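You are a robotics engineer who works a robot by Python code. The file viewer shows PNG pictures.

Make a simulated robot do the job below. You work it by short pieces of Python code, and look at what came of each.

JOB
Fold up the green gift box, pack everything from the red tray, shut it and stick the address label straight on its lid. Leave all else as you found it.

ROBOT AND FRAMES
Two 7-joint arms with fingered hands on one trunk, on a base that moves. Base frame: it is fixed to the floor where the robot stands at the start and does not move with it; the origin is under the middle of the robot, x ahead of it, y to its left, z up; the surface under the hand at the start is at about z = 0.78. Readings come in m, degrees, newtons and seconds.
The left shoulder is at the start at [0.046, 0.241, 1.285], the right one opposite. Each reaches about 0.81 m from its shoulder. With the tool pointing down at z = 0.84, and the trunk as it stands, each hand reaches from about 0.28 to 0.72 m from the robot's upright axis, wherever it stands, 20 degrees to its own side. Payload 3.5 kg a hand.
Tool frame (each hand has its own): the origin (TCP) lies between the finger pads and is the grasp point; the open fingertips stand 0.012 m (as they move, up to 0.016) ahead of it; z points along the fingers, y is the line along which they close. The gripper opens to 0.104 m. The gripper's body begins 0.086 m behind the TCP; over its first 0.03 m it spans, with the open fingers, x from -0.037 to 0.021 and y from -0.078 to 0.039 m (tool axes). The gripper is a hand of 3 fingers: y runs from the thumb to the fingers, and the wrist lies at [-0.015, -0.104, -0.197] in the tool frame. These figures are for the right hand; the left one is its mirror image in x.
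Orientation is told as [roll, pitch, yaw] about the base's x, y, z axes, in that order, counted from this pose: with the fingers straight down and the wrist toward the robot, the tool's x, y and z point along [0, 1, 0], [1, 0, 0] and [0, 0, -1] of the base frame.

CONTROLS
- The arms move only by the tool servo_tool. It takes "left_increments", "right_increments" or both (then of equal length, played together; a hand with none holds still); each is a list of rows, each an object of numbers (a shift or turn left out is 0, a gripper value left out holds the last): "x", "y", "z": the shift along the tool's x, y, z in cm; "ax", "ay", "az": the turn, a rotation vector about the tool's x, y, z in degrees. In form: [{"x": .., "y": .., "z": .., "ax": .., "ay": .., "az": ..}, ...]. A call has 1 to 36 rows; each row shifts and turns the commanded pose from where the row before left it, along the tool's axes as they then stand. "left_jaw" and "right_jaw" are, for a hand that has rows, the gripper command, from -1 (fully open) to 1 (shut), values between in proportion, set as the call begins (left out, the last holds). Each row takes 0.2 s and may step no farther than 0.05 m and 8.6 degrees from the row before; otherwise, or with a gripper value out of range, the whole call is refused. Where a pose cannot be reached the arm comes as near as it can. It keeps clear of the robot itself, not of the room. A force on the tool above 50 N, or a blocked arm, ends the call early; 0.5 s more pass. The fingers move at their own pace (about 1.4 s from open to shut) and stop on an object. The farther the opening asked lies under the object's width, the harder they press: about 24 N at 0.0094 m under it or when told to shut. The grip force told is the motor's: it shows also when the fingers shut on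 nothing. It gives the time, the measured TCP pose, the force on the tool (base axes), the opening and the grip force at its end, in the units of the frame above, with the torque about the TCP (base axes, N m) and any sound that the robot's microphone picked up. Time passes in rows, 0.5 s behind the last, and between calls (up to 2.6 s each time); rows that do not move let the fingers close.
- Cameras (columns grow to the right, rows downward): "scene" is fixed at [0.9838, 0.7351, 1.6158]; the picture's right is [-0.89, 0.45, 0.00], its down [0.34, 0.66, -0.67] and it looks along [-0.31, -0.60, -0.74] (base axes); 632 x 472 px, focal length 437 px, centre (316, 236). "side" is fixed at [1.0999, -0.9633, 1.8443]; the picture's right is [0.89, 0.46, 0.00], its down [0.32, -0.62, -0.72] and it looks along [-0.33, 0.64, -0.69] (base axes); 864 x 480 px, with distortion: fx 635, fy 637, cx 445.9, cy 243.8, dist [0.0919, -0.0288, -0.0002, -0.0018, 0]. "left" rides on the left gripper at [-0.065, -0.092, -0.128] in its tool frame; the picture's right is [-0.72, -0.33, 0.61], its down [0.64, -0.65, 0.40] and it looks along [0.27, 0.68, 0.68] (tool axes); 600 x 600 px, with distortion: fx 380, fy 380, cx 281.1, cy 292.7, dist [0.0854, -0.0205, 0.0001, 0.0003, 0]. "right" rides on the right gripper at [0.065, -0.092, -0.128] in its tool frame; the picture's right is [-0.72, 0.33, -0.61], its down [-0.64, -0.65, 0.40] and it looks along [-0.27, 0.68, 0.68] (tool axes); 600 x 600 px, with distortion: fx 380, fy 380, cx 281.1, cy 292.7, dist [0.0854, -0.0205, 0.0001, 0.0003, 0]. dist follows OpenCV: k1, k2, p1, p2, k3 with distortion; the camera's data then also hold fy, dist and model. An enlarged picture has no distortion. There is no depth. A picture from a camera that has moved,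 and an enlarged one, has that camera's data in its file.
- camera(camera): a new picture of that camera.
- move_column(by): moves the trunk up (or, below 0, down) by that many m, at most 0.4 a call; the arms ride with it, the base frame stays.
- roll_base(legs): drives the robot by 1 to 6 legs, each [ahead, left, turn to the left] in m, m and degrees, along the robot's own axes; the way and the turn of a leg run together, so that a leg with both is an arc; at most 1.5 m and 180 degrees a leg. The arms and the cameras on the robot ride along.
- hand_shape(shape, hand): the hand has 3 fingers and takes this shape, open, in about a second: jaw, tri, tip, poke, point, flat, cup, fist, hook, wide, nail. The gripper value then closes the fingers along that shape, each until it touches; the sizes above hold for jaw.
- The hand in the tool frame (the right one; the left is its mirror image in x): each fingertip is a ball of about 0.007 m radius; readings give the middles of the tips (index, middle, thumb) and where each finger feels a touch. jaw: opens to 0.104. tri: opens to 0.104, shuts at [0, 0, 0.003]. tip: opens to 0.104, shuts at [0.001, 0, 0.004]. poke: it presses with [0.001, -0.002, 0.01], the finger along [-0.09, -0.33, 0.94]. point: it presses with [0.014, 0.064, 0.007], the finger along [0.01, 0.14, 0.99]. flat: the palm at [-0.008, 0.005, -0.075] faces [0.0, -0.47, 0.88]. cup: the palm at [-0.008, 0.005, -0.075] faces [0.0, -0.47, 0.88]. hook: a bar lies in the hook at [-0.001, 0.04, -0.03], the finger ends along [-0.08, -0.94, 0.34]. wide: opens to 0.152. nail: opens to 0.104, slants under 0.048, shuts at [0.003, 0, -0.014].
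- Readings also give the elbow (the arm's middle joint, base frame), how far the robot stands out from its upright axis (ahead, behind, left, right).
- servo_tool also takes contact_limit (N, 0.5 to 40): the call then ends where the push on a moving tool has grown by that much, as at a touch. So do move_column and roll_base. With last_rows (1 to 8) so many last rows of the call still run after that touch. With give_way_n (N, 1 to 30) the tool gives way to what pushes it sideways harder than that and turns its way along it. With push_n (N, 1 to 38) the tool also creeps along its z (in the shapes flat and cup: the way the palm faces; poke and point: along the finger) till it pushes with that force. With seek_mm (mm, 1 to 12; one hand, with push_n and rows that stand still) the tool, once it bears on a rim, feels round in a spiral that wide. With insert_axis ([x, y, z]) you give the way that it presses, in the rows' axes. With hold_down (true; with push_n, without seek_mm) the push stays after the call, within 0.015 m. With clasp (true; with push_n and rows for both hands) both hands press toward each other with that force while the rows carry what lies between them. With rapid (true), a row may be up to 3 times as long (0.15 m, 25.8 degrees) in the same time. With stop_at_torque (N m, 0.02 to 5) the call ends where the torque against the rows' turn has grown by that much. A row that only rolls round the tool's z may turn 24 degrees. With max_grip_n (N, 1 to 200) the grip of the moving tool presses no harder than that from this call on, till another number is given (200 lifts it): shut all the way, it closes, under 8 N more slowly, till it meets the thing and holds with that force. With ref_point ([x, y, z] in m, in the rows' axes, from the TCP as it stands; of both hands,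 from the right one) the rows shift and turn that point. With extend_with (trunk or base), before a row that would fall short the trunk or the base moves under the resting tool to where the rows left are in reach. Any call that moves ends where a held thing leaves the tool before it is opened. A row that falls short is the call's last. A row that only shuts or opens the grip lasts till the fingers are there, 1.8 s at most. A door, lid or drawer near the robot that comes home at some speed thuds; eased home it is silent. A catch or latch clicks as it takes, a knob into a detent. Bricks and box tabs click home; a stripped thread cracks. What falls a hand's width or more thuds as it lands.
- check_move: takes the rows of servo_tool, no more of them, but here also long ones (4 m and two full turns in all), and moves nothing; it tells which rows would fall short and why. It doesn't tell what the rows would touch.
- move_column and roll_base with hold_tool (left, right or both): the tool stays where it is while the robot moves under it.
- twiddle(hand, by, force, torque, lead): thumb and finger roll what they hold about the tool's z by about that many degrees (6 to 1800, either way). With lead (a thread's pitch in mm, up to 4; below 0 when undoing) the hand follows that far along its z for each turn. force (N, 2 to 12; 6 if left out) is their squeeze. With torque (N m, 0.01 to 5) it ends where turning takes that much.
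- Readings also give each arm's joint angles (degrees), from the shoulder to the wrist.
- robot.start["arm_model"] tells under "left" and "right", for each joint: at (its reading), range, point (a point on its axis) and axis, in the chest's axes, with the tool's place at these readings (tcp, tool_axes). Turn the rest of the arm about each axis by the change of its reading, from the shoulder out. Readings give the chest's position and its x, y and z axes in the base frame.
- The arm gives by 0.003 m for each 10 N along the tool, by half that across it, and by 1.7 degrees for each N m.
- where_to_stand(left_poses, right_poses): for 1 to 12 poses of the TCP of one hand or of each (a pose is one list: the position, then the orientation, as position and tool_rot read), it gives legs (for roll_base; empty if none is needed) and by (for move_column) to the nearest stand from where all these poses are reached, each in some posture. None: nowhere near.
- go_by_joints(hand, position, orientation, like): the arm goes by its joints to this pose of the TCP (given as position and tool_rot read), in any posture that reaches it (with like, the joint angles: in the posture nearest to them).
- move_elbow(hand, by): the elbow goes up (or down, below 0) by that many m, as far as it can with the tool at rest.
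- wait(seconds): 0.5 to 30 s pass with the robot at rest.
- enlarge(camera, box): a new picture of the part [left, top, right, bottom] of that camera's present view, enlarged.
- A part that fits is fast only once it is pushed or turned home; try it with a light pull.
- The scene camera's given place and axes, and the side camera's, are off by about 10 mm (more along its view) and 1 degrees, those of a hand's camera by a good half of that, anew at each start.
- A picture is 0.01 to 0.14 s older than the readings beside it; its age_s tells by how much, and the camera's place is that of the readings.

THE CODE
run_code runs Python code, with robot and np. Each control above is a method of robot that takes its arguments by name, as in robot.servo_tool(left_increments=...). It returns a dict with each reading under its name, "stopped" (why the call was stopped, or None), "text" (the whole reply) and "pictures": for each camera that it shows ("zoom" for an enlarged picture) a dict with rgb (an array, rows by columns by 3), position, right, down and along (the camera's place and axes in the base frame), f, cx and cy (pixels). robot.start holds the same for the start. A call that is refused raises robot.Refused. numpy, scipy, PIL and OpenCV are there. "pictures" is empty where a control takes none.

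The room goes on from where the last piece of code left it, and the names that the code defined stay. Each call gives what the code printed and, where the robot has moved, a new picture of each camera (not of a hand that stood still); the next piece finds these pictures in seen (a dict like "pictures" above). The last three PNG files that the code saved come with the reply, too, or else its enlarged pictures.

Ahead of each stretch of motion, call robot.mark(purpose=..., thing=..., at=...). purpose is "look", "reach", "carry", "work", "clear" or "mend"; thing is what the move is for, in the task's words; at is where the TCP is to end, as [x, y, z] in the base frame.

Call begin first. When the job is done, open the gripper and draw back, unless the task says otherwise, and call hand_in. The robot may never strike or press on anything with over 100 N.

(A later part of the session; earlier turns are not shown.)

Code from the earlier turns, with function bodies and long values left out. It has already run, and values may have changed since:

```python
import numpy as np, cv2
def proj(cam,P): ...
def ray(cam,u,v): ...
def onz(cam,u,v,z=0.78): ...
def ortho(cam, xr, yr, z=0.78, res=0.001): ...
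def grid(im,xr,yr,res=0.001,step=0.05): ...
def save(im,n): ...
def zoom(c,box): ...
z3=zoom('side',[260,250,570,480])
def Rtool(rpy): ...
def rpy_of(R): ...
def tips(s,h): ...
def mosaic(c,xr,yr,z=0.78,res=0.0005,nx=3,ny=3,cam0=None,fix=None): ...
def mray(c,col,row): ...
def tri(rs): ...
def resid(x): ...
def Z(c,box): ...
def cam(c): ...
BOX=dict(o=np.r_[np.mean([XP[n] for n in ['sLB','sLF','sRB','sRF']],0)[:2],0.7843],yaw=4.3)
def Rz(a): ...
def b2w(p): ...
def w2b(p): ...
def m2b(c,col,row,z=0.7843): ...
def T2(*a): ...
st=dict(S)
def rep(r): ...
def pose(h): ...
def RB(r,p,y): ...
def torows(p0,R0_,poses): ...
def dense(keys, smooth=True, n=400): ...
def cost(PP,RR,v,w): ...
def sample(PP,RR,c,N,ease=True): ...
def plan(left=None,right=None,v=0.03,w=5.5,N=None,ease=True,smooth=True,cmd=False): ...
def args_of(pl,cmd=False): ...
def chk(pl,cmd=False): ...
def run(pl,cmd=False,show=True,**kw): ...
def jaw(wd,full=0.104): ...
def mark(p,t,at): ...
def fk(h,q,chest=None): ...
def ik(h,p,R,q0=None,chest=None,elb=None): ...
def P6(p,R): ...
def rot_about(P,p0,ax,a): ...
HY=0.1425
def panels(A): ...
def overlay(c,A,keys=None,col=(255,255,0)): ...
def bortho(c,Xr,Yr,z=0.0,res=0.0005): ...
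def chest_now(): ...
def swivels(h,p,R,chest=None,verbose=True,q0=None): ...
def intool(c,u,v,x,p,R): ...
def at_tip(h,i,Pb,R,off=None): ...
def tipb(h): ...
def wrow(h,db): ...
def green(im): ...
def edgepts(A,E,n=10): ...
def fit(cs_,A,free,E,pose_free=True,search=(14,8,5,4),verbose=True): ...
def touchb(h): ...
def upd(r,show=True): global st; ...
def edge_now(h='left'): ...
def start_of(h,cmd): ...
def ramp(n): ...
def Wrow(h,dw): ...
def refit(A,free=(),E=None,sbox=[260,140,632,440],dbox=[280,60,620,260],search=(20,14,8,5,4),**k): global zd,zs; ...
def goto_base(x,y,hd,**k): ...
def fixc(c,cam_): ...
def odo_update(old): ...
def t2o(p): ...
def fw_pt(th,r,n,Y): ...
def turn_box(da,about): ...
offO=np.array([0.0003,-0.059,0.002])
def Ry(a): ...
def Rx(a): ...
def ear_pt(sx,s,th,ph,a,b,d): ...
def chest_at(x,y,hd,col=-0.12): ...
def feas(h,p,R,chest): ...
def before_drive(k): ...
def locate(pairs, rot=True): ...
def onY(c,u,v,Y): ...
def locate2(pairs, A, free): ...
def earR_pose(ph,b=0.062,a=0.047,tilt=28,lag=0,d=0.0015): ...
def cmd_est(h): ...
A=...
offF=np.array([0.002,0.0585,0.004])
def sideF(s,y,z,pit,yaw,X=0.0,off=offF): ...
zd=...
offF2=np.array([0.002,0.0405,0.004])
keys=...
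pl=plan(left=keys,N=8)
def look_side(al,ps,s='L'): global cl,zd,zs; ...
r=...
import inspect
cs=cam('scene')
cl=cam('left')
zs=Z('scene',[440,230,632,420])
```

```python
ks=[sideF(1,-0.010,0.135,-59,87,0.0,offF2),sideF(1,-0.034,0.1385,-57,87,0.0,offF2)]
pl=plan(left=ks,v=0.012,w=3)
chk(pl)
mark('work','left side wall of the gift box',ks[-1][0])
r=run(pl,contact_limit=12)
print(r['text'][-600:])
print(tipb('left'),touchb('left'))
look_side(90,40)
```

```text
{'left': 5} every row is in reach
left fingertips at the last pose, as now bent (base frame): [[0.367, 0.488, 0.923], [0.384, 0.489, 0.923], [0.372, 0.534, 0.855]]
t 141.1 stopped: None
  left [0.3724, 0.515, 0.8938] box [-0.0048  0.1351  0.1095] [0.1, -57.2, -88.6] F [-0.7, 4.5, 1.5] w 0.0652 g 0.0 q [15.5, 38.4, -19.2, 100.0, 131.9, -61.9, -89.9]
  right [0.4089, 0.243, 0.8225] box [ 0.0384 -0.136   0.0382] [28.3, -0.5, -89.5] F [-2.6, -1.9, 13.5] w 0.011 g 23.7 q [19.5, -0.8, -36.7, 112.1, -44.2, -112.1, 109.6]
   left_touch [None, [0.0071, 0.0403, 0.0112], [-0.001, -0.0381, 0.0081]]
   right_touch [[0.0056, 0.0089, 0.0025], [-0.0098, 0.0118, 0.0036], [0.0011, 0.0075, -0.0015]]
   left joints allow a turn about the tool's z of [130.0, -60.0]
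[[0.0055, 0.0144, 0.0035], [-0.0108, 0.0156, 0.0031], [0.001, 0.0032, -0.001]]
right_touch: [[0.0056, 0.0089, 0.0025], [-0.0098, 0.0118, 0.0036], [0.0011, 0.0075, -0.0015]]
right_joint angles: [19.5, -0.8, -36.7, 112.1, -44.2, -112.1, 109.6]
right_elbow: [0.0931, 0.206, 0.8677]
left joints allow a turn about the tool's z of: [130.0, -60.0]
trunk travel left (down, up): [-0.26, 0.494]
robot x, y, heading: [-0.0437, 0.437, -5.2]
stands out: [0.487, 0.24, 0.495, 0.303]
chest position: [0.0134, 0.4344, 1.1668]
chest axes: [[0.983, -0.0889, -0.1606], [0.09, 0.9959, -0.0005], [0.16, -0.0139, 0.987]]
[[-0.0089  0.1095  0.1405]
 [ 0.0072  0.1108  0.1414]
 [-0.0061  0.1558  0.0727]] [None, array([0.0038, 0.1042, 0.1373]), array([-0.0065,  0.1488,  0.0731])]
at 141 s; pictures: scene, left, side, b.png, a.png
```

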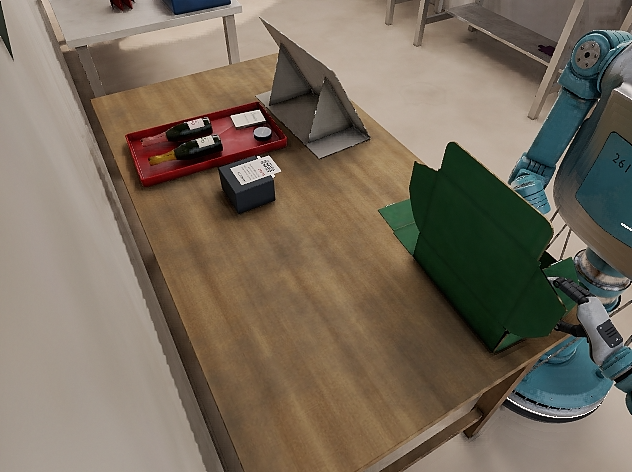

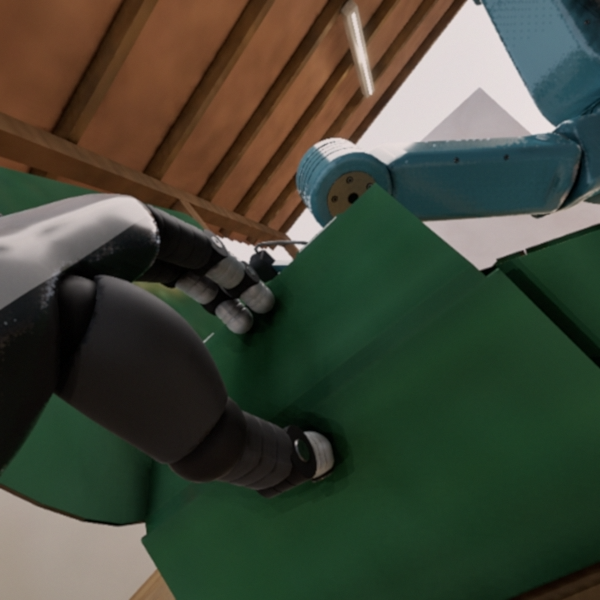

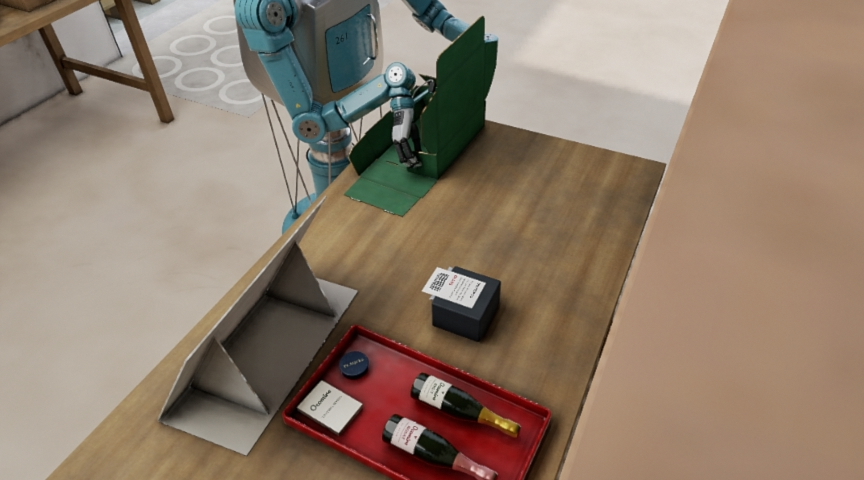

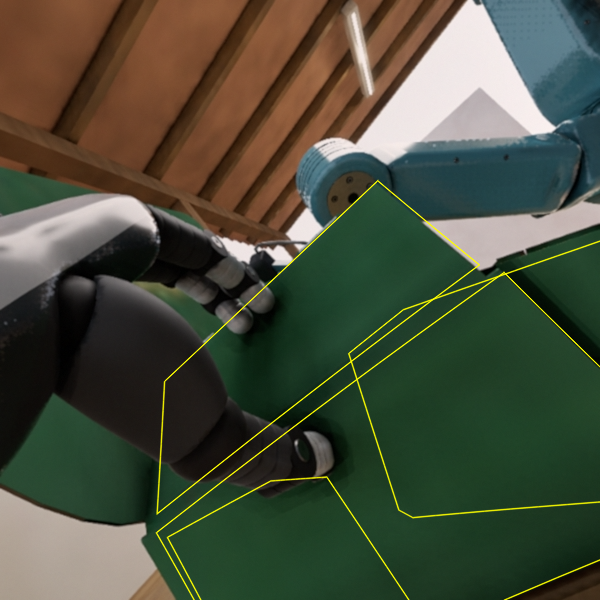

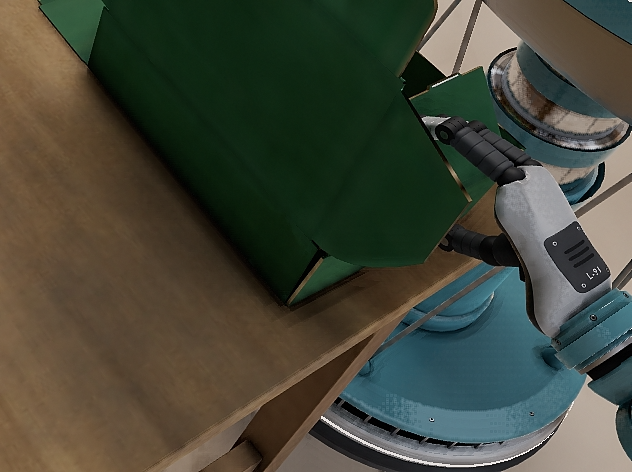

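```python
ks=[sideF(1,-0.047,0.122,-42,87,0.0,offF2),sideF(1,-0.059,0.10,-28,87,0.0,offF2),sideF(1,-0.066,0.079,-15,87,0.0,offF2)]
pl=plan(left=ks,v=0.012,w=4.5)
chk(pl)
mark('work','left side wall of the gift box',ks[-1][0])
r=run(pl,contact_limit=14)
print([l for l in r['text'].split('\n') if 'sound' in l.lower() or 'click' in l.lower()])
print(tipb('left'),touchb('left'))
look_side(90,105)
```

```text
{'left': 10} every row is in reach
left fingertips at the last pose, as now bent (base frame): [[0.368, 0.457, 0.861], [0.385, 0.457, 0.861], [0.372, 0.536, 0.84]]
t 143.6 stopped: None
  left [0.3732, 0.4962, 0.8581] box [-0.0035  0.1163  0.0738] [0.2, -15.8, -88.0] F [-1.3, 2.0, 8.0] w 0.0606 g 0.7 q [40.6, 46.9, -45.4, 115.6, 86.1, -56.6, -39.5]
  right [0.4089, 0.2432, 0.8226] box [ 0.0384 -0.1358  0.0383] [28.3, -0.5, -89.4] F [-0.6, -2.3, 12.6] w 0.0111 g 24.3 q [19.5, -0.8, -36.7, 112.1, -44.2, -112.1, 109.6]
   left_touch [[-0.0097, 0.0353, 0.0112], [0.0142, 0.0374, 0.0109], [-0.0016, -0.0317, 0.005]]
   right_touch [[0.0059, 0.01, 0.0031], [-0.0096, 0.0112, 0.0025], [0.0011, 0.0068, -0.0005]]
   left joints allow a turn about the tool's z of [170.0, -120.0]
[]
[[-0.0084  0.0809  0.0795]
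 [ 0.0095  0.0808  0.0806]
 [-0.0053  0.1533  0.0604]] [array([-0.011 ,  0.0788,  0.0726]), array([0.013 , 0.0783, 0.0735]), array([-0.0069,  0.1453,  0.0604])]
at 144 s; pictures: scene, left, side, b.png, a.png
```

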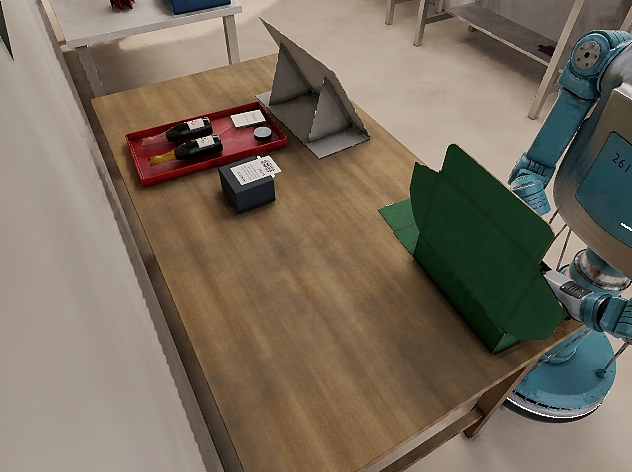

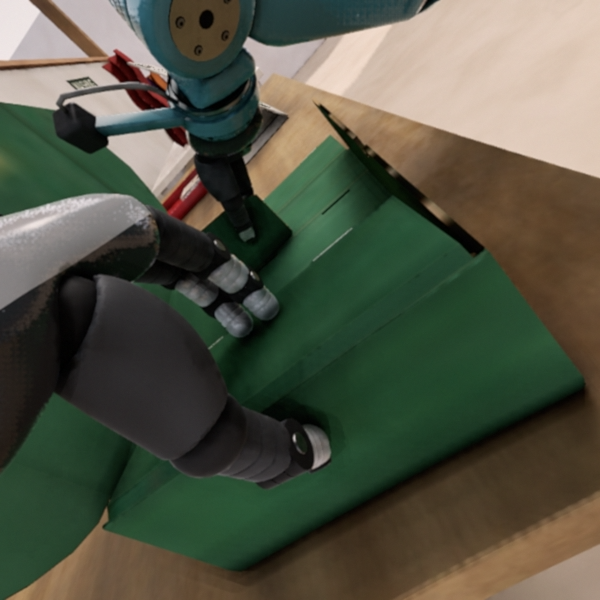

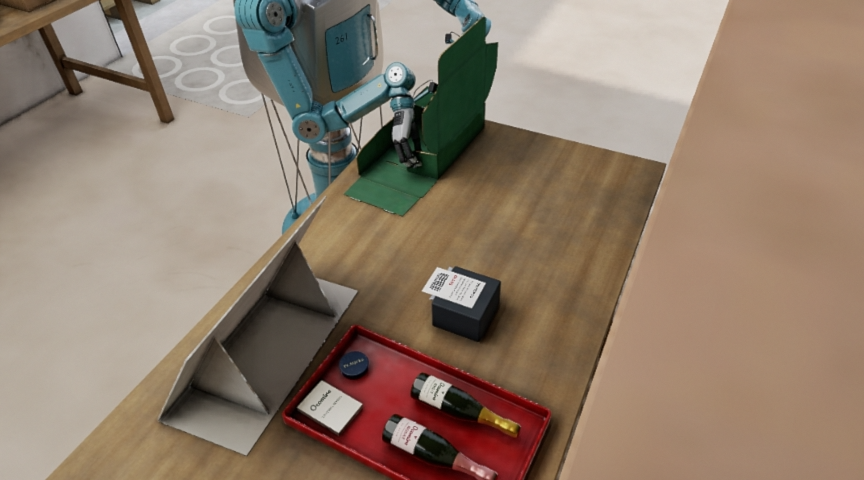

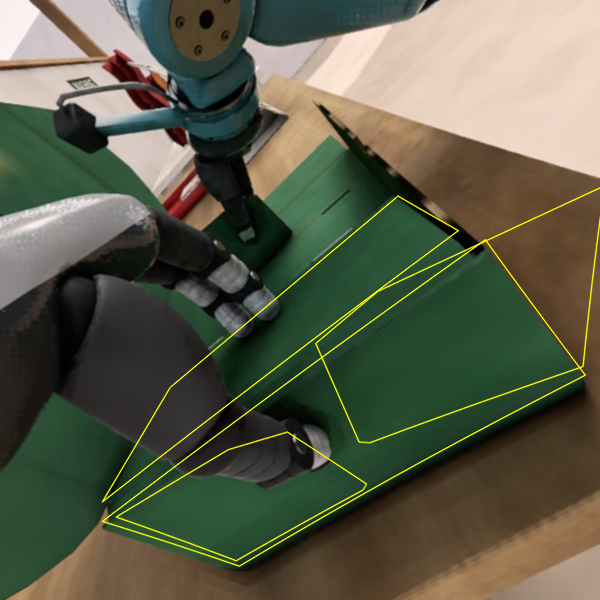

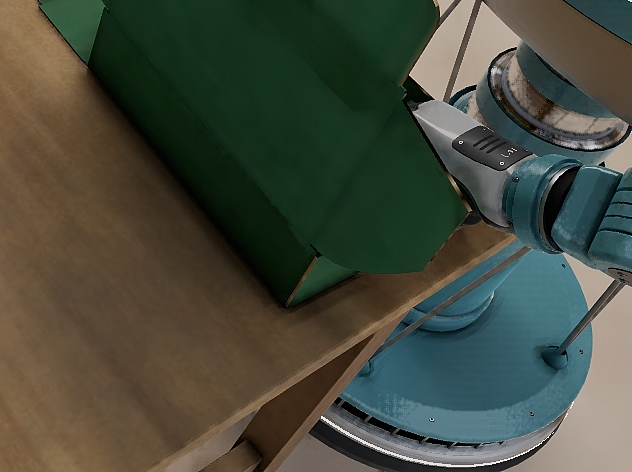

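```python
print(st['left_fingertips'])
def sideT(s,w,zf,pit,yaw=88,X=-0.003,yt=0.0105):
    R=RB(0,pit,-s*yaw); hw=w/2+0.0075
    zt=zf-2*hw*np.sin(np.radians(-pit))
    return (b2w([X,s*(HY+yt),zt])-R@np.array([0,-hw,0.003]),R)
def snd(r): return [l for l in r['text'].split('\n') if any(w in l.lower() for w in('sound','click','heard','thud'))]
k=sideT(1,0.046,0.060,-8); print(w2b(k[0]))
mark('work','left side wall of the gift box',sideT(1,0.012,0.04,0)[0])
r=run(plan(left=[k],N=4),left_jaw=jaw(0.046))
print(snd(r),tipb('left'),touchb('left'),st['left_fingertips'])
cl=cam('left'); save(cl['rgb'],'a.png')
```

```text
[[-0.007, 0.0353, 0.004], [0.0109, 0.0367, 0.0034], [0.0004, -0.0393, 0.0028]]
[-0.0019605   0.12323249  0.05872602]
t 144.9 stopped: None
  left [0.3745, 0.499, 0.8577] box [-0.0023  0.1191  0.0734] [0.2, -11.0, -89.6] F [-2.8, -2.5, 25.5] w 0.056 g 18.5 q [44.5, 45.6, -47.5, 114.9, 84.0, -61.6, -37.0]
  right [0.4088, 0.2432, 0.8226] box [ 0.0383 -0.1358  0.0383] [28.4, -0.6, -89.4] F [0.6, -0.8, 13.6] w 0.0111 g 23.9 q [19.5, -0.8, -36.7, 111.9, -44.1, -111.9, 109.7]
   left_touch [[-0.0096, 0.0388, 0.0109], [0.0128, 0.0391, 0.0114], [-0.0007, -0.0281, 0.004]]
   right_touch [[0.0063, 0.01, 0.0016], [-0.0105, 0.0108, 0.0031], [0.0024, 0.0069, -0.0019]]
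   left joints allow a turn about the tool's z of [170.0, -110.0]
[] [[-0.0078  0.0814  0.0763]
 [ 0.0097  0.0802  0.0782]
 [-0.0047  0.1507  0.0639]] [array([-0.0106,  0.0787,  0.0701]), array([0.0118, 0.079 , 0.0697]), array([-0.0038,  0.1459,  0.0641])] [[-0.0067, 0.0374, 0.0043], [0.0108, 0.0395, 0.0028], [-0.0014, -0.0329, 0.0033]]
at 145 s; pictures: scene, left, side, a.png
```

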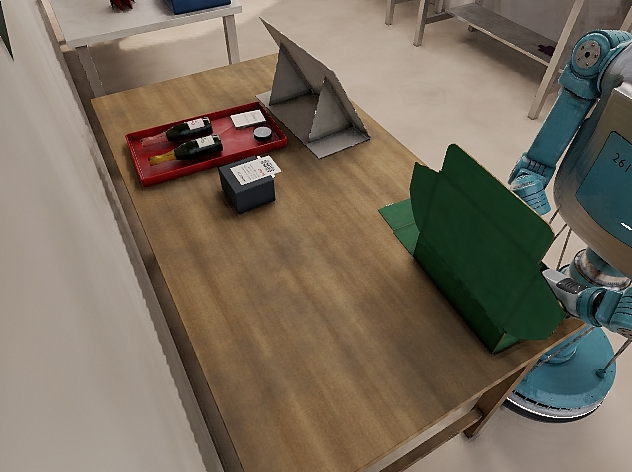

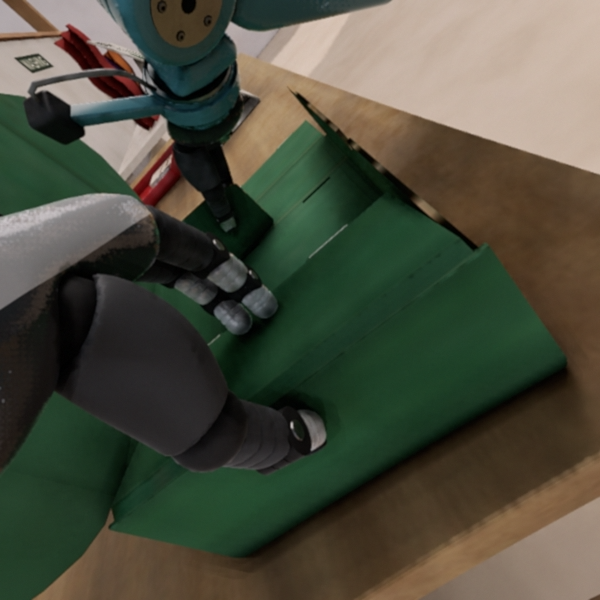

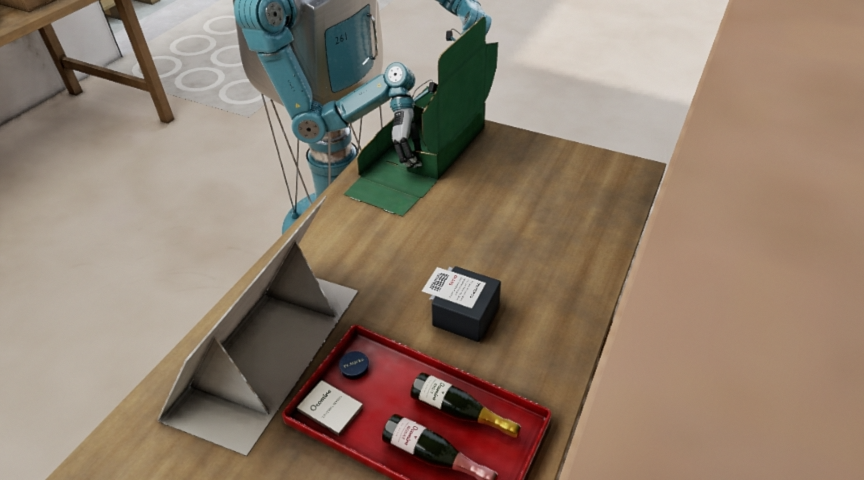

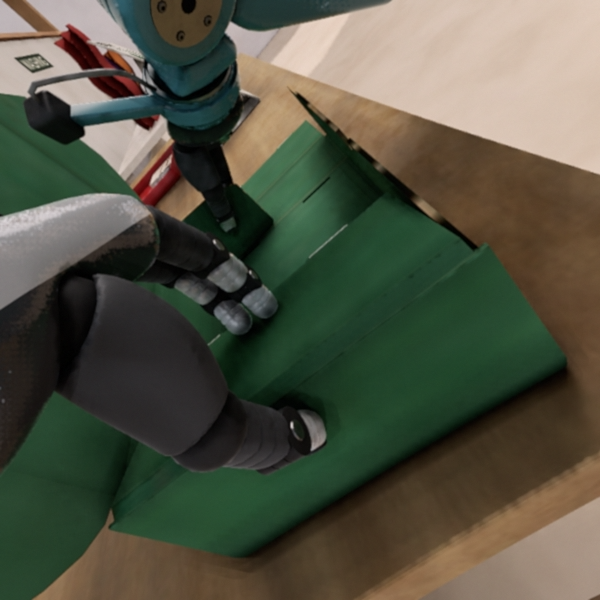

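```python
print(st['left_wrist_torque'])
z1=Z('left',[330,150,510,330]); save(z1['rgb'],'a.png')
z2=Z('left',[60,380,260,580]); save(z2['rgb'],'b.png')
cr=cam('right'); save(cr['rgb'],'c.png')
```

```text
[-1.29, 0.07, -0.04]
at 145 s; pictures: a.png, b.png, c.png
```

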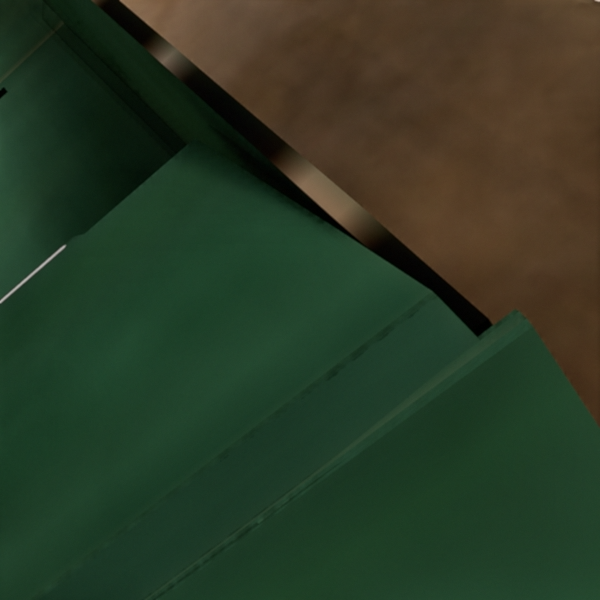

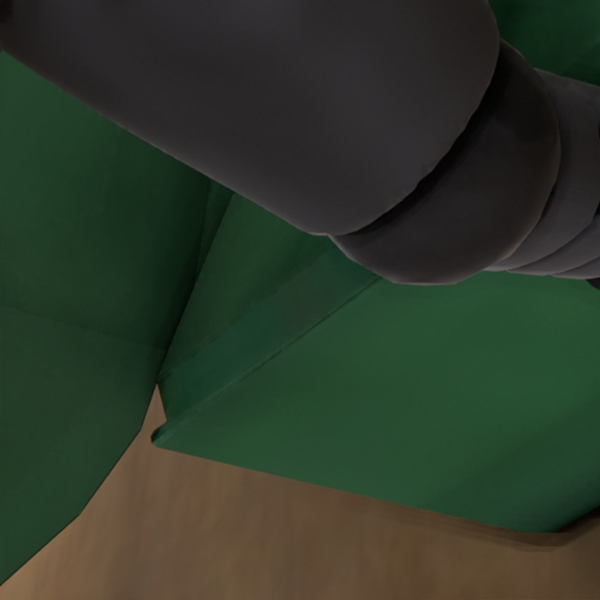

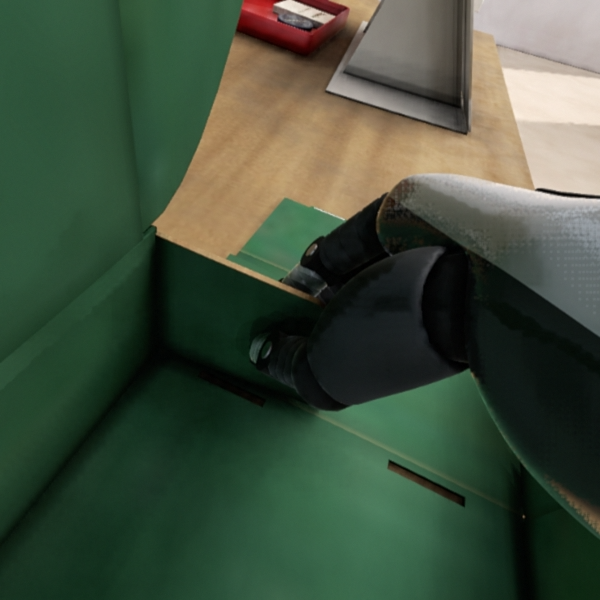

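```python
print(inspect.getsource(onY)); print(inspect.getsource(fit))
def onX(c,uv,X):
    o,d=ray(c,uv) if isinstance(ray(c,uv),tuple) else (c['position'],ray(c,uv))
    ob=w2b(o); db=Rz(BOX['yaw']).T@np.ravel(d); t=(X-ob[0])/db[0]; return ob+t*db
print('cam',w2b(z1['position']))
for nm,uv,X in [('outer top back',(152,440),0.0965),('notch',(167,422),0.093),('strip/inner',(158,385),0.093),('inner edge',(232,192),0.091),('bottom back',(555,532),0.0965)]:
    print(nm,onX(z2,uv,X).round(4))
for nm,uv,X in [('outer top front',(522,312),-0.0965),('notch',(480,335),-0.093),('strip/inner',(435,291),-0.093),('inner corner',(187,145),-0.09)]:
    print(nm,onX(z1,uv,X).round(4))
z3=Z('scene',[470,240,600,370]); save(z3['rgb'],'a.png')
z4=Z('side',[330,60,490,200]); save(z4['rgb'],'b.png')
z5=Z('left',[260,70,420,230]); save(z5['rgb'],'c.png')
```

```text
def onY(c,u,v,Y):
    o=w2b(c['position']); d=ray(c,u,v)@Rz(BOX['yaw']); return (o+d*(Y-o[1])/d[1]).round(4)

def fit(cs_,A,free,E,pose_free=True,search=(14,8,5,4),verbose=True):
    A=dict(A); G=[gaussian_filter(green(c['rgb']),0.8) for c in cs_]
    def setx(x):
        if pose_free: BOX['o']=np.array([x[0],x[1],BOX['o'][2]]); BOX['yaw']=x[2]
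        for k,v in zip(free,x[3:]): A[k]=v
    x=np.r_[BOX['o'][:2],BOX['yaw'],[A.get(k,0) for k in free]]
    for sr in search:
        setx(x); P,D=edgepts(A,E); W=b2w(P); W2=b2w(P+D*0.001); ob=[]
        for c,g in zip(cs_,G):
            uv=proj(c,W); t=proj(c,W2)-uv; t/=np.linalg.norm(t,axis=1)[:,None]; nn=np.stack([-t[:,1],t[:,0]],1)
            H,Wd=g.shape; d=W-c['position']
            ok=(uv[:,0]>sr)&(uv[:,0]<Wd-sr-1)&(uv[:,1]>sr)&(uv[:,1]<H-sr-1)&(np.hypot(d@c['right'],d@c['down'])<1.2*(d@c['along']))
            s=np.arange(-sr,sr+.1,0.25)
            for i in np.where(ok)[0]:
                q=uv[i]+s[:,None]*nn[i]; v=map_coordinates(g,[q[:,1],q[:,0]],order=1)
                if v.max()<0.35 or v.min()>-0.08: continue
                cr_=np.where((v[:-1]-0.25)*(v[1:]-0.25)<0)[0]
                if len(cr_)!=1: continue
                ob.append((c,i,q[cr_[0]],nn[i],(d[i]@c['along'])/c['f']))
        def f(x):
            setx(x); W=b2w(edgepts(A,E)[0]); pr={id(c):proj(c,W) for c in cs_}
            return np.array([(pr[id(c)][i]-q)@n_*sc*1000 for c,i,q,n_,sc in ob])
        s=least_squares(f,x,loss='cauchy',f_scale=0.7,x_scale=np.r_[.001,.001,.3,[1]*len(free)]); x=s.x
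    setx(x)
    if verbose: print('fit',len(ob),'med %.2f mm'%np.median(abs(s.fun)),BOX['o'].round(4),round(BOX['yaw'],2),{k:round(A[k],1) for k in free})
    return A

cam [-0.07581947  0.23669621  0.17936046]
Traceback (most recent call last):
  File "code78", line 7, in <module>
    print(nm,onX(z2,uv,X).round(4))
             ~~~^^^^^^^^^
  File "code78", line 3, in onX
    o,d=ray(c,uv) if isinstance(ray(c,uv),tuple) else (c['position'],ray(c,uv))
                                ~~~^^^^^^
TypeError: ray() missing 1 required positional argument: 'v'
at 145 s; pictures: none, as the robot has not moved
```

```python
def onX(c,uv,X):
    o=w2b(c['position']); d=ray(c,*uv)@Rz(BOX['yaw']); return (o+d*(X-o[0])/d[0]).round(4)
def onZb(c,uv,z):
    o=w2b(c['position']); d=ray(c,*uv)@Rz(BOX['yaw']); return (o+d*(z-o[2])/d[2]).round(4)
for nm,uv,X in [('outer top back',(152,440),0.0965),('notch',(167,422),0.093),('strip/inner',(158,385),0.093),('inner edge',(232,192),0.091),('bottom back',(555,532),0.0965)]:
    print(nm,onX(z2,uv,X),onY(z2,*uv,0.1455))
for nm,uv,z in [('outer top front',(522,312),0.084),('notch',(480,335),0.084),('strip/inner',(435,291),0.087),('inner corner',(187,145),0.065)]:
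    print(nm,onZb(z1,uv,z),onY(z1,*uv,0.1455))
z3=Z('scene',[470,240,600,370]); save(z3['rgb'],'a.png')
z4=Z('side',[330,60,490,200]); save(z4['rgb'],'b.png')
z5=Z('left',[260,70,420,230]); save(z5['rgb'],'c.png')
```

```text
outer top back [0.0965 0.1449 0.0821] [0.0953 0.1455 0.0828]
notch [0.093  0.1438 0.0822] [0.0899 0.1455 0.0839]
strip/inner [0.093  0.1389 0.0846] [0.0816 0.1455 0.0909]
inner edge [0.091  0.1045 0.0774] [0.0392 0.1455 0.1091]
bottom back [ 0.0965  0.145  -0.0023] [ 0.0955  0.1455 -0.0013]
outer top front [-0.0953  0.147   0.084 ] [-0.0957  0.1455  0.0824]
notch [-0.0915  0.1462  0.084 ] [-0.0916  0.1455  0.0833]
strip/inner [-0.0913  0.1411  0.087 ] [-0.0906  0.1455  0.0912]
inner corner [-0.0876  0.0598  0.065 ] [-0.0819  0.1455  0.1204]
at 145 s; pictures: a.png, b.png, c.png
```

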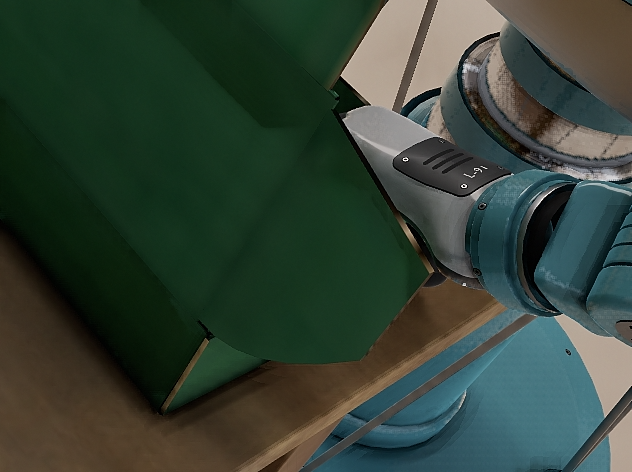

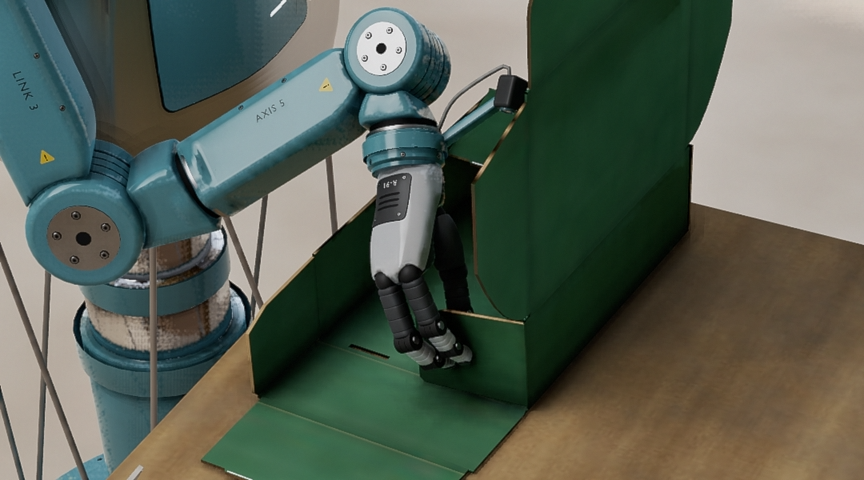

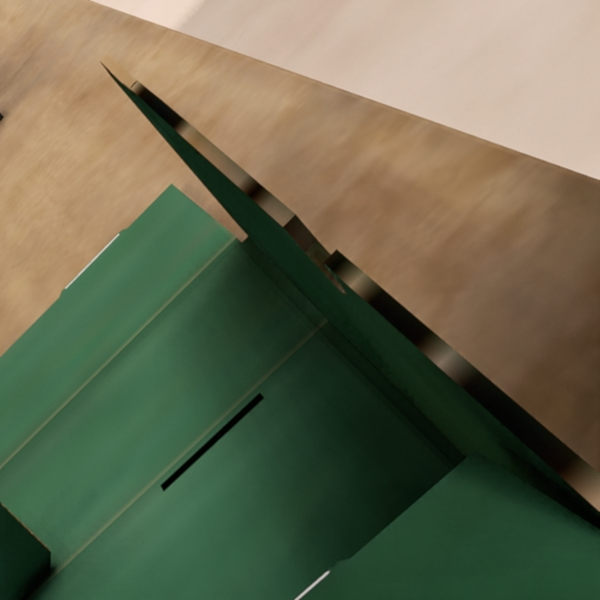

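```python
def earP(sx,th,a,z,d=0.0085,lean=0.0,s=-1):
    t=np.radians(th); u=np.array([-sx*np.sin(t),s*np.cos(t)]); n=np.array([sx*np.cos(t),s*np.sin(t)])
    p=np.array([sx*0.096,s*0.14])+a*u+d*n
    return np.array([p[0]+sx*z*np.tan(np.radians(lean)),p[1],z])
oi=np.array([0.006,0.030,0.003])
def kk(Pb,R,off): return (b2w(Pb)-R@off,R)
ks1=[kk(earP(1,100,0.055,0.044,lean=4),RB(27,9,-88),oi),kk(earP(1,125,0.06,0.046,lean=7),RB(25,19,-88),oi),kk(earP(1,153,0.065,0.048,lean=8),RB(24,26,-88),oi)]
for k in ks1:
    print(w2b(k[0]).round(3),'wrist',w2b(k[0]+k[1]@np.array([-0.015,-0.104,-0.197])).round(3),'cam',w2b(k[0]+k[1]@np.array([0.065,-0.092,-0.128])).round(3),'thumb',w2b(k[0]+k[1]@np.array([0,-0.03,0.003])).round(3))
pl=plan(right=ks1,v=0.012,w=4); chk(pl)
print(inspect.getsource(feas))
ot=np.array([0,-0.059,0.002])
ks2=[kk(earP(-1,th,0.06,0.05,d=d),RB(0,-25,yw),ot) for th,d,yw in [(0,0.02,70),(45,0.0085,78),(90,0.0085,88),(125,0.0085,92),(153,0.0085,95)]]
for k in ks2:
    print(w2b(k[0]).round(3),'fing',w2b(k[0]+k[1]@np.array([0,0.059,0.003])).round(3),feas('right',k[0],k[1]))
```

```text
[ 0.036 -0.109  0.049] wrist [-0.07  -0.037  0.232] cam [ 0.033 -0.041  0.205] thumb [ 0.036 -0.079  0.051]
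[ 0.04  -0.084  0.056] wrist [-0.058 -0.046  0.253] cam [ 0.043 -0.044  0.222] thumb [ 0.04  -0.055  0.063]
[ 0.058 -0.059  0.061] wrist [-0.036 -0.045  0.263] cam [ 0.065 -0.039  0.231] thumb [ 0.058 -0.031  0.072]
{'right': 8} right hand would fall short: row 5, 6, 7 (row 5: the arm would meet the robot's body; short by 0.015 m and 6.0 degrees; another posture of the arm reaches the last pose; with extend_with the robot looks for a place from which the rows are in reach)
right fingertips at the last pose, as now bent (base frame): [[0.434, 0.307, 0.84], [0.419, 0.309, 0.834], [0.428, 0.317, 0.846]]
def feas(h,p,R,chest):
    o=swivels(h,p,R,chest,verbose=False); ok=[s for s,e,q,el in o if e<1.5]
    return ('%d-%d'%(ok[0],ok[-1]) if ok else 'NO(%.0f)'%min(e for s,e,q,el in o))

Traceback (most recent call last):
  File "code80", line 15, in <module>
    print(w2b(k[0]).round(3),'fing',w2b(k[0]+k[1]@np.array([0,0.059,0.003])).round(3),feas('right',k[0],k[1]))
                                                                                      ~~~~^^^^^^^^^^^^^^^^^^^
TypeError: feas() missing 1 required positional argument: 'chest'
at 145 s; pictures: scene, side
```

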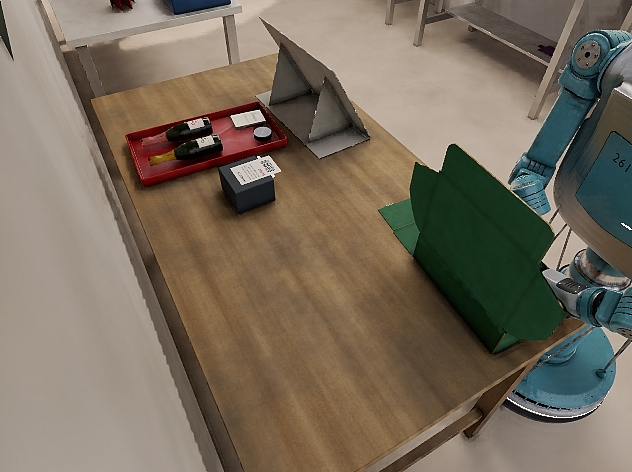

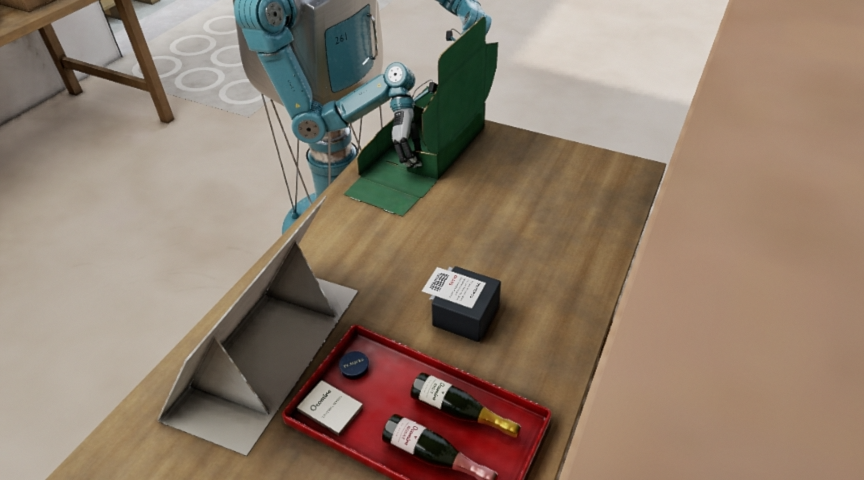

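```python
import io,contextlib
def q_chk(pl):
    r=robot.check_move(**args_of(pl)); return r['text'].split('\n')[0][:260]
for ro,pi,yw in [(24,26,-88),(24,38,-88),(24,26,-70),(24,35,-60),(20,15,-60),(30,35,-75),(15,35,-88),(24,10,-88)]:
    ks=[kk(earP(1,100,0.055,0.044,lean=4),RB(27,pi*.35,-88+(yw+88)*.3),oi),kk(earP(1,125,0.06,0.046,lean=7),RB((27+ro)/2,pi*.72,-88+(yw+88)*.65),oi),kk(earP(1,153,0.065,0.048,lean=8),RB(ro,pi,yw),oi)]
    k=ks[-1]
    print((ro,pi,yw),'cam',w2b(k[0]+k[1]@np.array([0.065,-0.092,-0.128])).round(3),q_chk(plan(right=ks,v=0.012,w=4)))
```

```text
(24, 26, -88) cam [ 0.065 -0.039  0.231] right hand would fall short: row 5, 6, 7, 8 (row 5: the arm would meet the robot's body; short by 0.014 m and 5.0 degrees; another posture of the arm reaches the last pose; with extend_with the robot looks for a place from which the rows are in reach)
(24, 38, -88) cam [ 0.066 -0.078  0.236] right hand would fall short: row 6, 7, 8 (row 6: the arm would meet the robot's body; short by 0.004 m and 2.0 degrees; another posture of the arm reaches the last pose; with extend_with the robot looks for a place from which the rows are in reach)
(24, 26, -70) cam [ 0.05  -0.042  0.231] every row is in reach
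(24, 35, -60) cam [ 0.057 -0.07   0.236] every row is in reach
(20, 15, -60) cam [ 0.034 -0.011  0.218] every row is in reach
(30, 35, -75) cam [ 0.047 -0.072  0.235] every row is in reach
(15, 35, -88) cam [ 0.088 -0.067  0.234] right hand would fall short: row 5, 6, 7, 8, 9, 10 (row 5: the arm would meet the robot's body; short by 0.005 m and 3.0 degrees; another posture of the arm reaches the last pose; with extend_with the robot looks for a place from which the rows are in reach)
(24, 10, -88) cam [0.063 0.009 0.211] right hand would fall short: row 5, 6, 7, 8 (row 5: the arm would meet the robot's body; short by 0.016 m and 2.0 degrees; the last pose is in reach with the trunk moved by -0.05 m; with extend_with the robot looks for a place from which the rows are in reach)
at 145 s; pictures: scene, side
```

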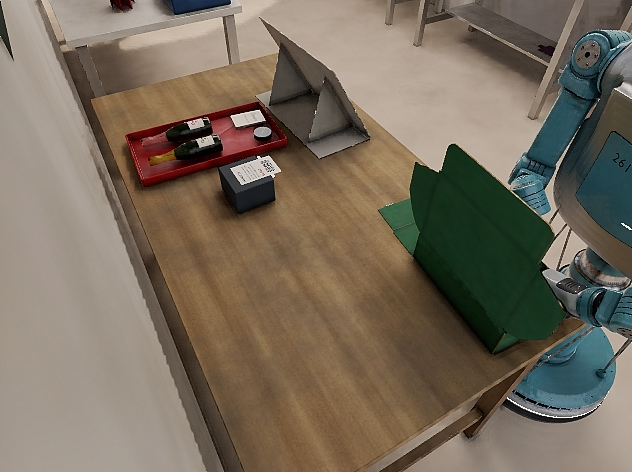

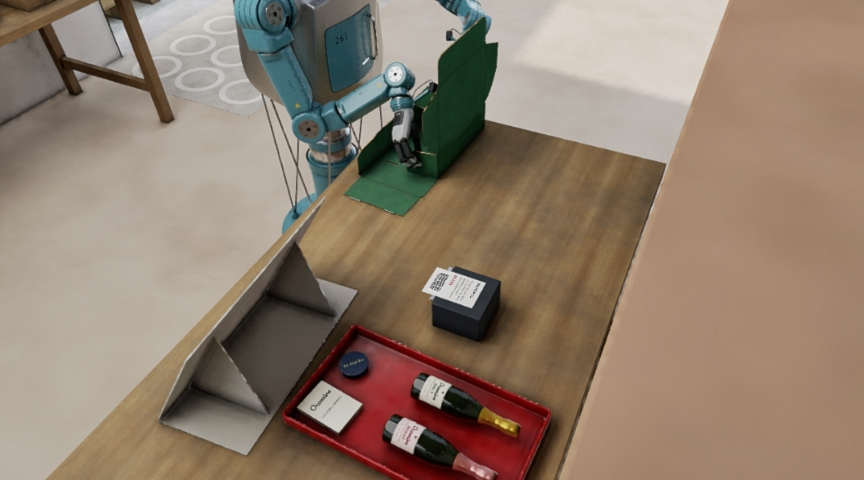

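```python
ro,pi,yw=24,26,-70
ks=[kk(earP(1,100,0.055,0.044,lean=4),RB(27,pi*.35,-88+(yw+88)*.3),oi),kk(earP(1,125,0.06,0.046,lean=7),RB((27+ro)/2,pi*.72,-88+(yw+88)*.65),oi),kk(earP(1,153,0.065,0.048,lean=8),RB(ro,pi,yw),oi)]
pl=plan(right=ks,v=0.012,w=4)
mark('work','back right ear of the gift box',ks[-1][0])
r=run(pl,right_jaw=jaw(0.045))
print(snd(r),tipb('right'),touchb('right'),tipb('left'))
A.update(oL=90,iL=105,f=92,b=84,beR=153)
cr=cam('right'); save(overlay(cr,A,keys=['b','lid','floor']),'a.png')
z4=Z('side',[330,60,490,200]); save(z4['rgb'],'b.png')
```

```text
t 147.2 stopped: None
  left [0.3747, 0.499, 0.8575] box [-0.0021  0.1191  0.0732] [0.1, -10.8, -89.8] F [-2.4, -0.9, 25.8] w 0.0538 g 20.8 q [44.7, 45.5, -47.6, 115.0, 83.8, -61.8, -36.7]
  right [0.4192, 0.3173, 0.8443] box [ 0.0468 -0.0614  0.06  ] [23.4, 26.5, -71.8] F [-1.6, -0.5, -0.2] w 0.0457 g 0.1 q [27.0, -0.2, -28.4, 116.7, -6.3, -114.8, 104.1]
   left_touch [[-0.0108, 0.0397, 0.0119], [0.0125, 0.0394, 0.0108], [-0.0007, -0.0273, 0.0044]]
   right_touch [[0.0115, 0.0293, 0.0113], None, None]
   right joints allow a turn about the tool's z of [0.0, -120.0]
[] [[ 0.0616 -0.0828  0.0459]
 [ 0.0466 -0.0856  0.0393]
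 [ 0.0376 -0.0336  0.0704]] [array([ 0.0689, -0.0786,  0.0417]), None, None] [[-0.0069  0.0827  0.0756]
 [ 0.0098  0.0801  0.0779]
 [-0.0037  0.1503  0.0642]]
at 147 s; pictures: scene, right, side, a.png, b.png
```

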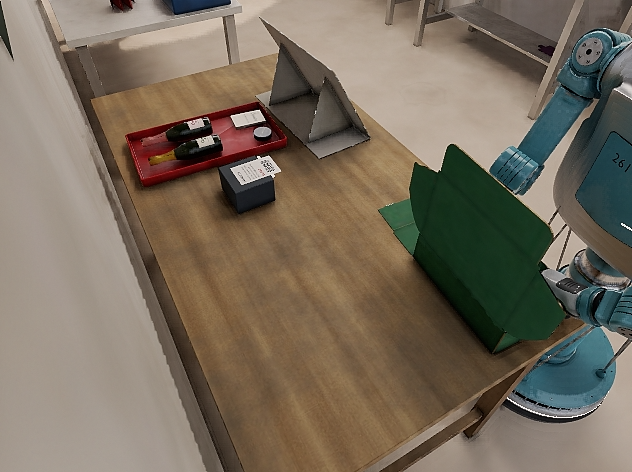

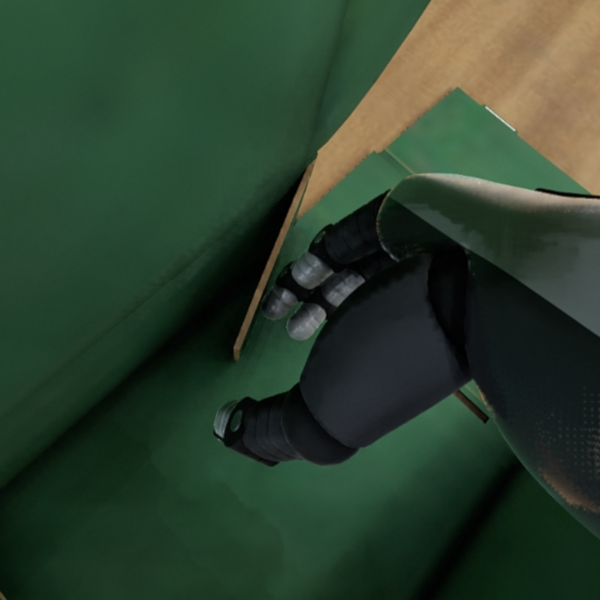

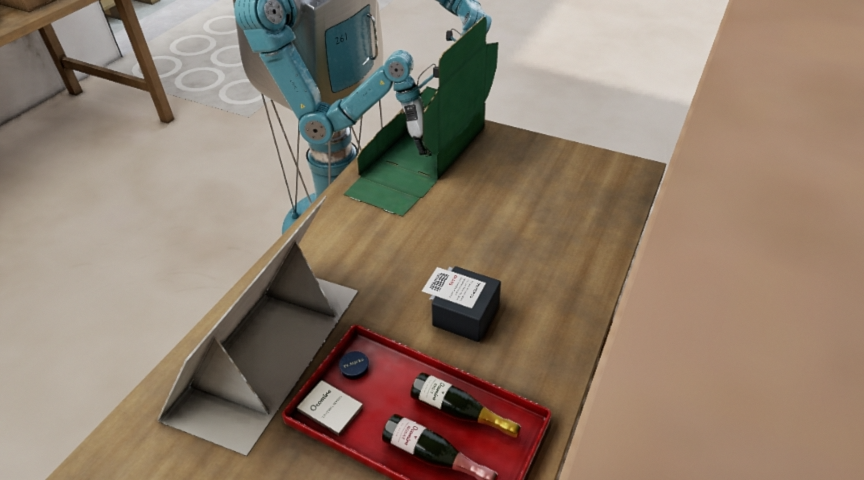

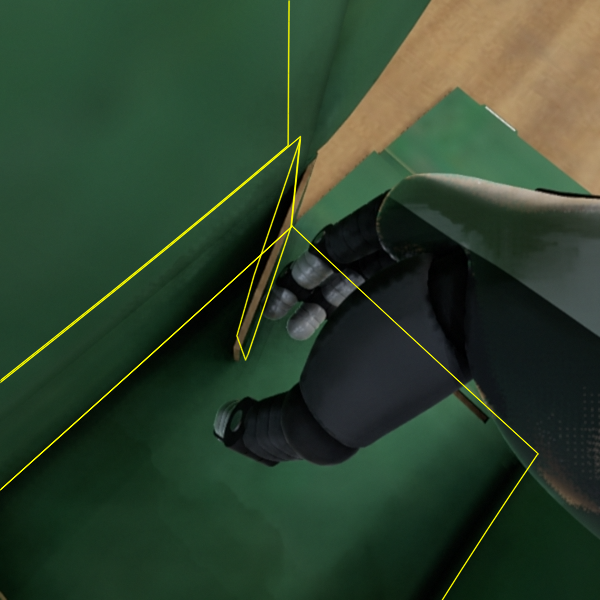

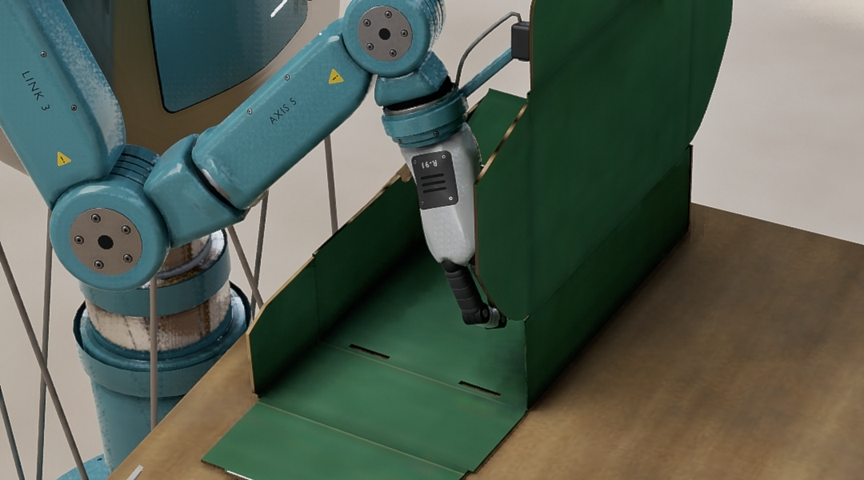

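```python
for fa,ba,nm in [(90,91,'a.png'),(82,84,'b.png')]:
    B=dict(A); B.update(f=fa,b=ba,feR=0,lid=0,beR=155)
    save(overlay(z4,B,keys=['f','b','floor','oR','iR']),nm)
B=dict(A); B.update(f=90,b=91,feR=0,lid=0,beR=158)
save(overlay(cr,B,keys=['b','floor','oR','iR','slot']),'c.png')
```

```text
at 147 s; pictures: a.png, b.png, c.png
```

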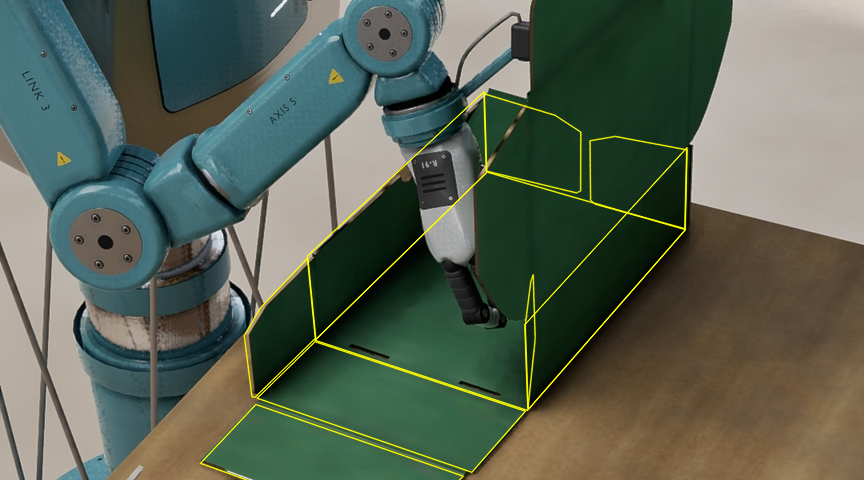

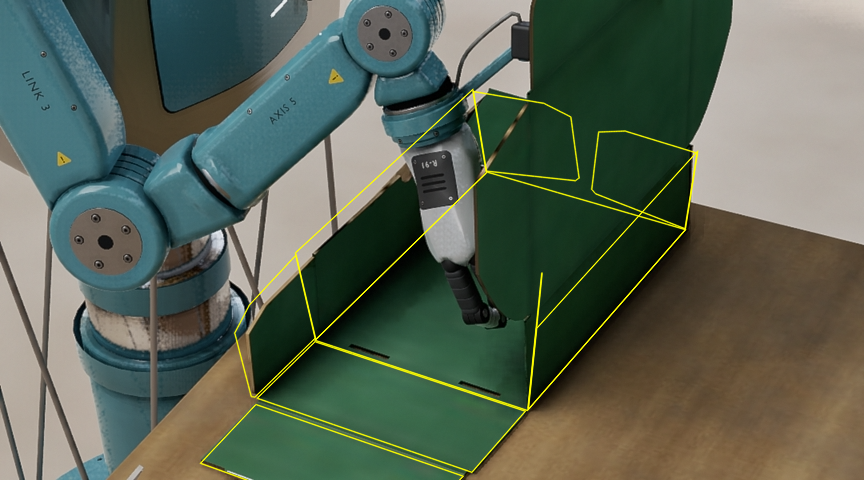

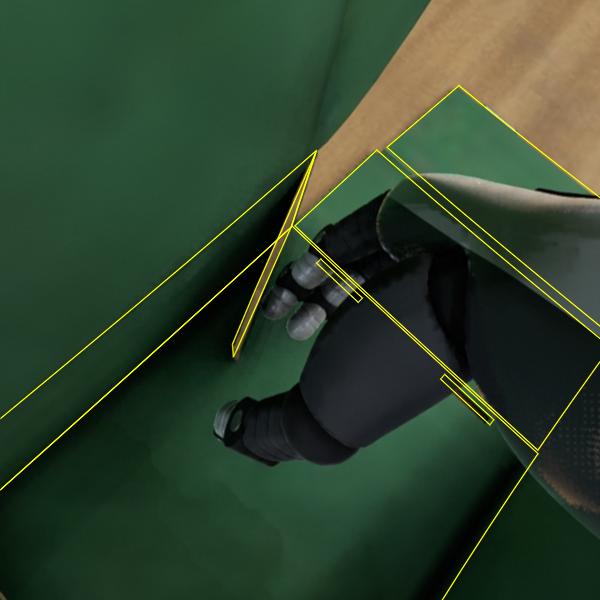

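```python
p,R=pose('right'); pb=w2b(p)
def kb(P,r,p_,y): return (b2w(P),RB(r,p_,y))
for yw0,pi0 in [(70,-28),(85,-28)]:
    k0=kk(earP(-1,0,0.06,0.05,d=0.022),RB(0,pi0,yw0),ot)
    ks=[kb(pb+[-0.02,-0.012,0.06],20,22,-62),kb([0.0,-0.15,0.16],5,0,0),(k0[0]+[0,0,0.07],RB(0,pi0*.8,yw0-12)),k0]
    pl=plan(right=ks,v=0.035,w=7.5); print(len(pl['right']),q_chk(pl))
    ks2=[kk(earP(-1,th,0.06,0.05,d=d),RB(0,pi0,yw),ot) for th,d,yw in [(10,0.0085,yw0),(45,0.0085,(yw0+88)/2),(90,0.0085,88),(125,0.0085,92),(153,0.0085,95)]]
    pl=plan(right=ks+ks2,v=0.05,w=8.4,ease=False); print(len(pl['right']),q_chk(pl))
```

```text
22 right hand would fall short: row 13, 14, 15, 16, 17, 18, 19, 20, 21 (row 13: joint 4 at its end (1 is at the shoulder); short by 0.013 m and 6.0 degrees; another posture of the arm reaches the last pose; with extend_with the robot looks for a place from which 
23 right hand would fall short: row 12, 13, 14, 15, 16 (row 12: joint 4 at its end (1 is at the shoulder); short by 0.011 m and 6.0 degrees; another posture of the arm reaches the last pose; with extend_with the robot looks for a place from which the rows are in 
24 right hand would fall short: row 14, 15, 16, 17, 18, 19 (row 14: joint 4 at its end (1 is at the shoulder); short by 0.017 m and 8.0 degrees; another posture of the arm reaches the last pose; with extend_with the robot looks for a place from which the rows are
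24 right hand would fall short: row 12, 13, 14, 15, 16 (row 12: joint 4 at its end (1 is at the shoulder); short by 0.004 m and 2.0 degrees; another posture of the arm reaches the last pose; with extend_with the robot looks for a place from which the rows are in
at 147 s; pictures: scene, side
```

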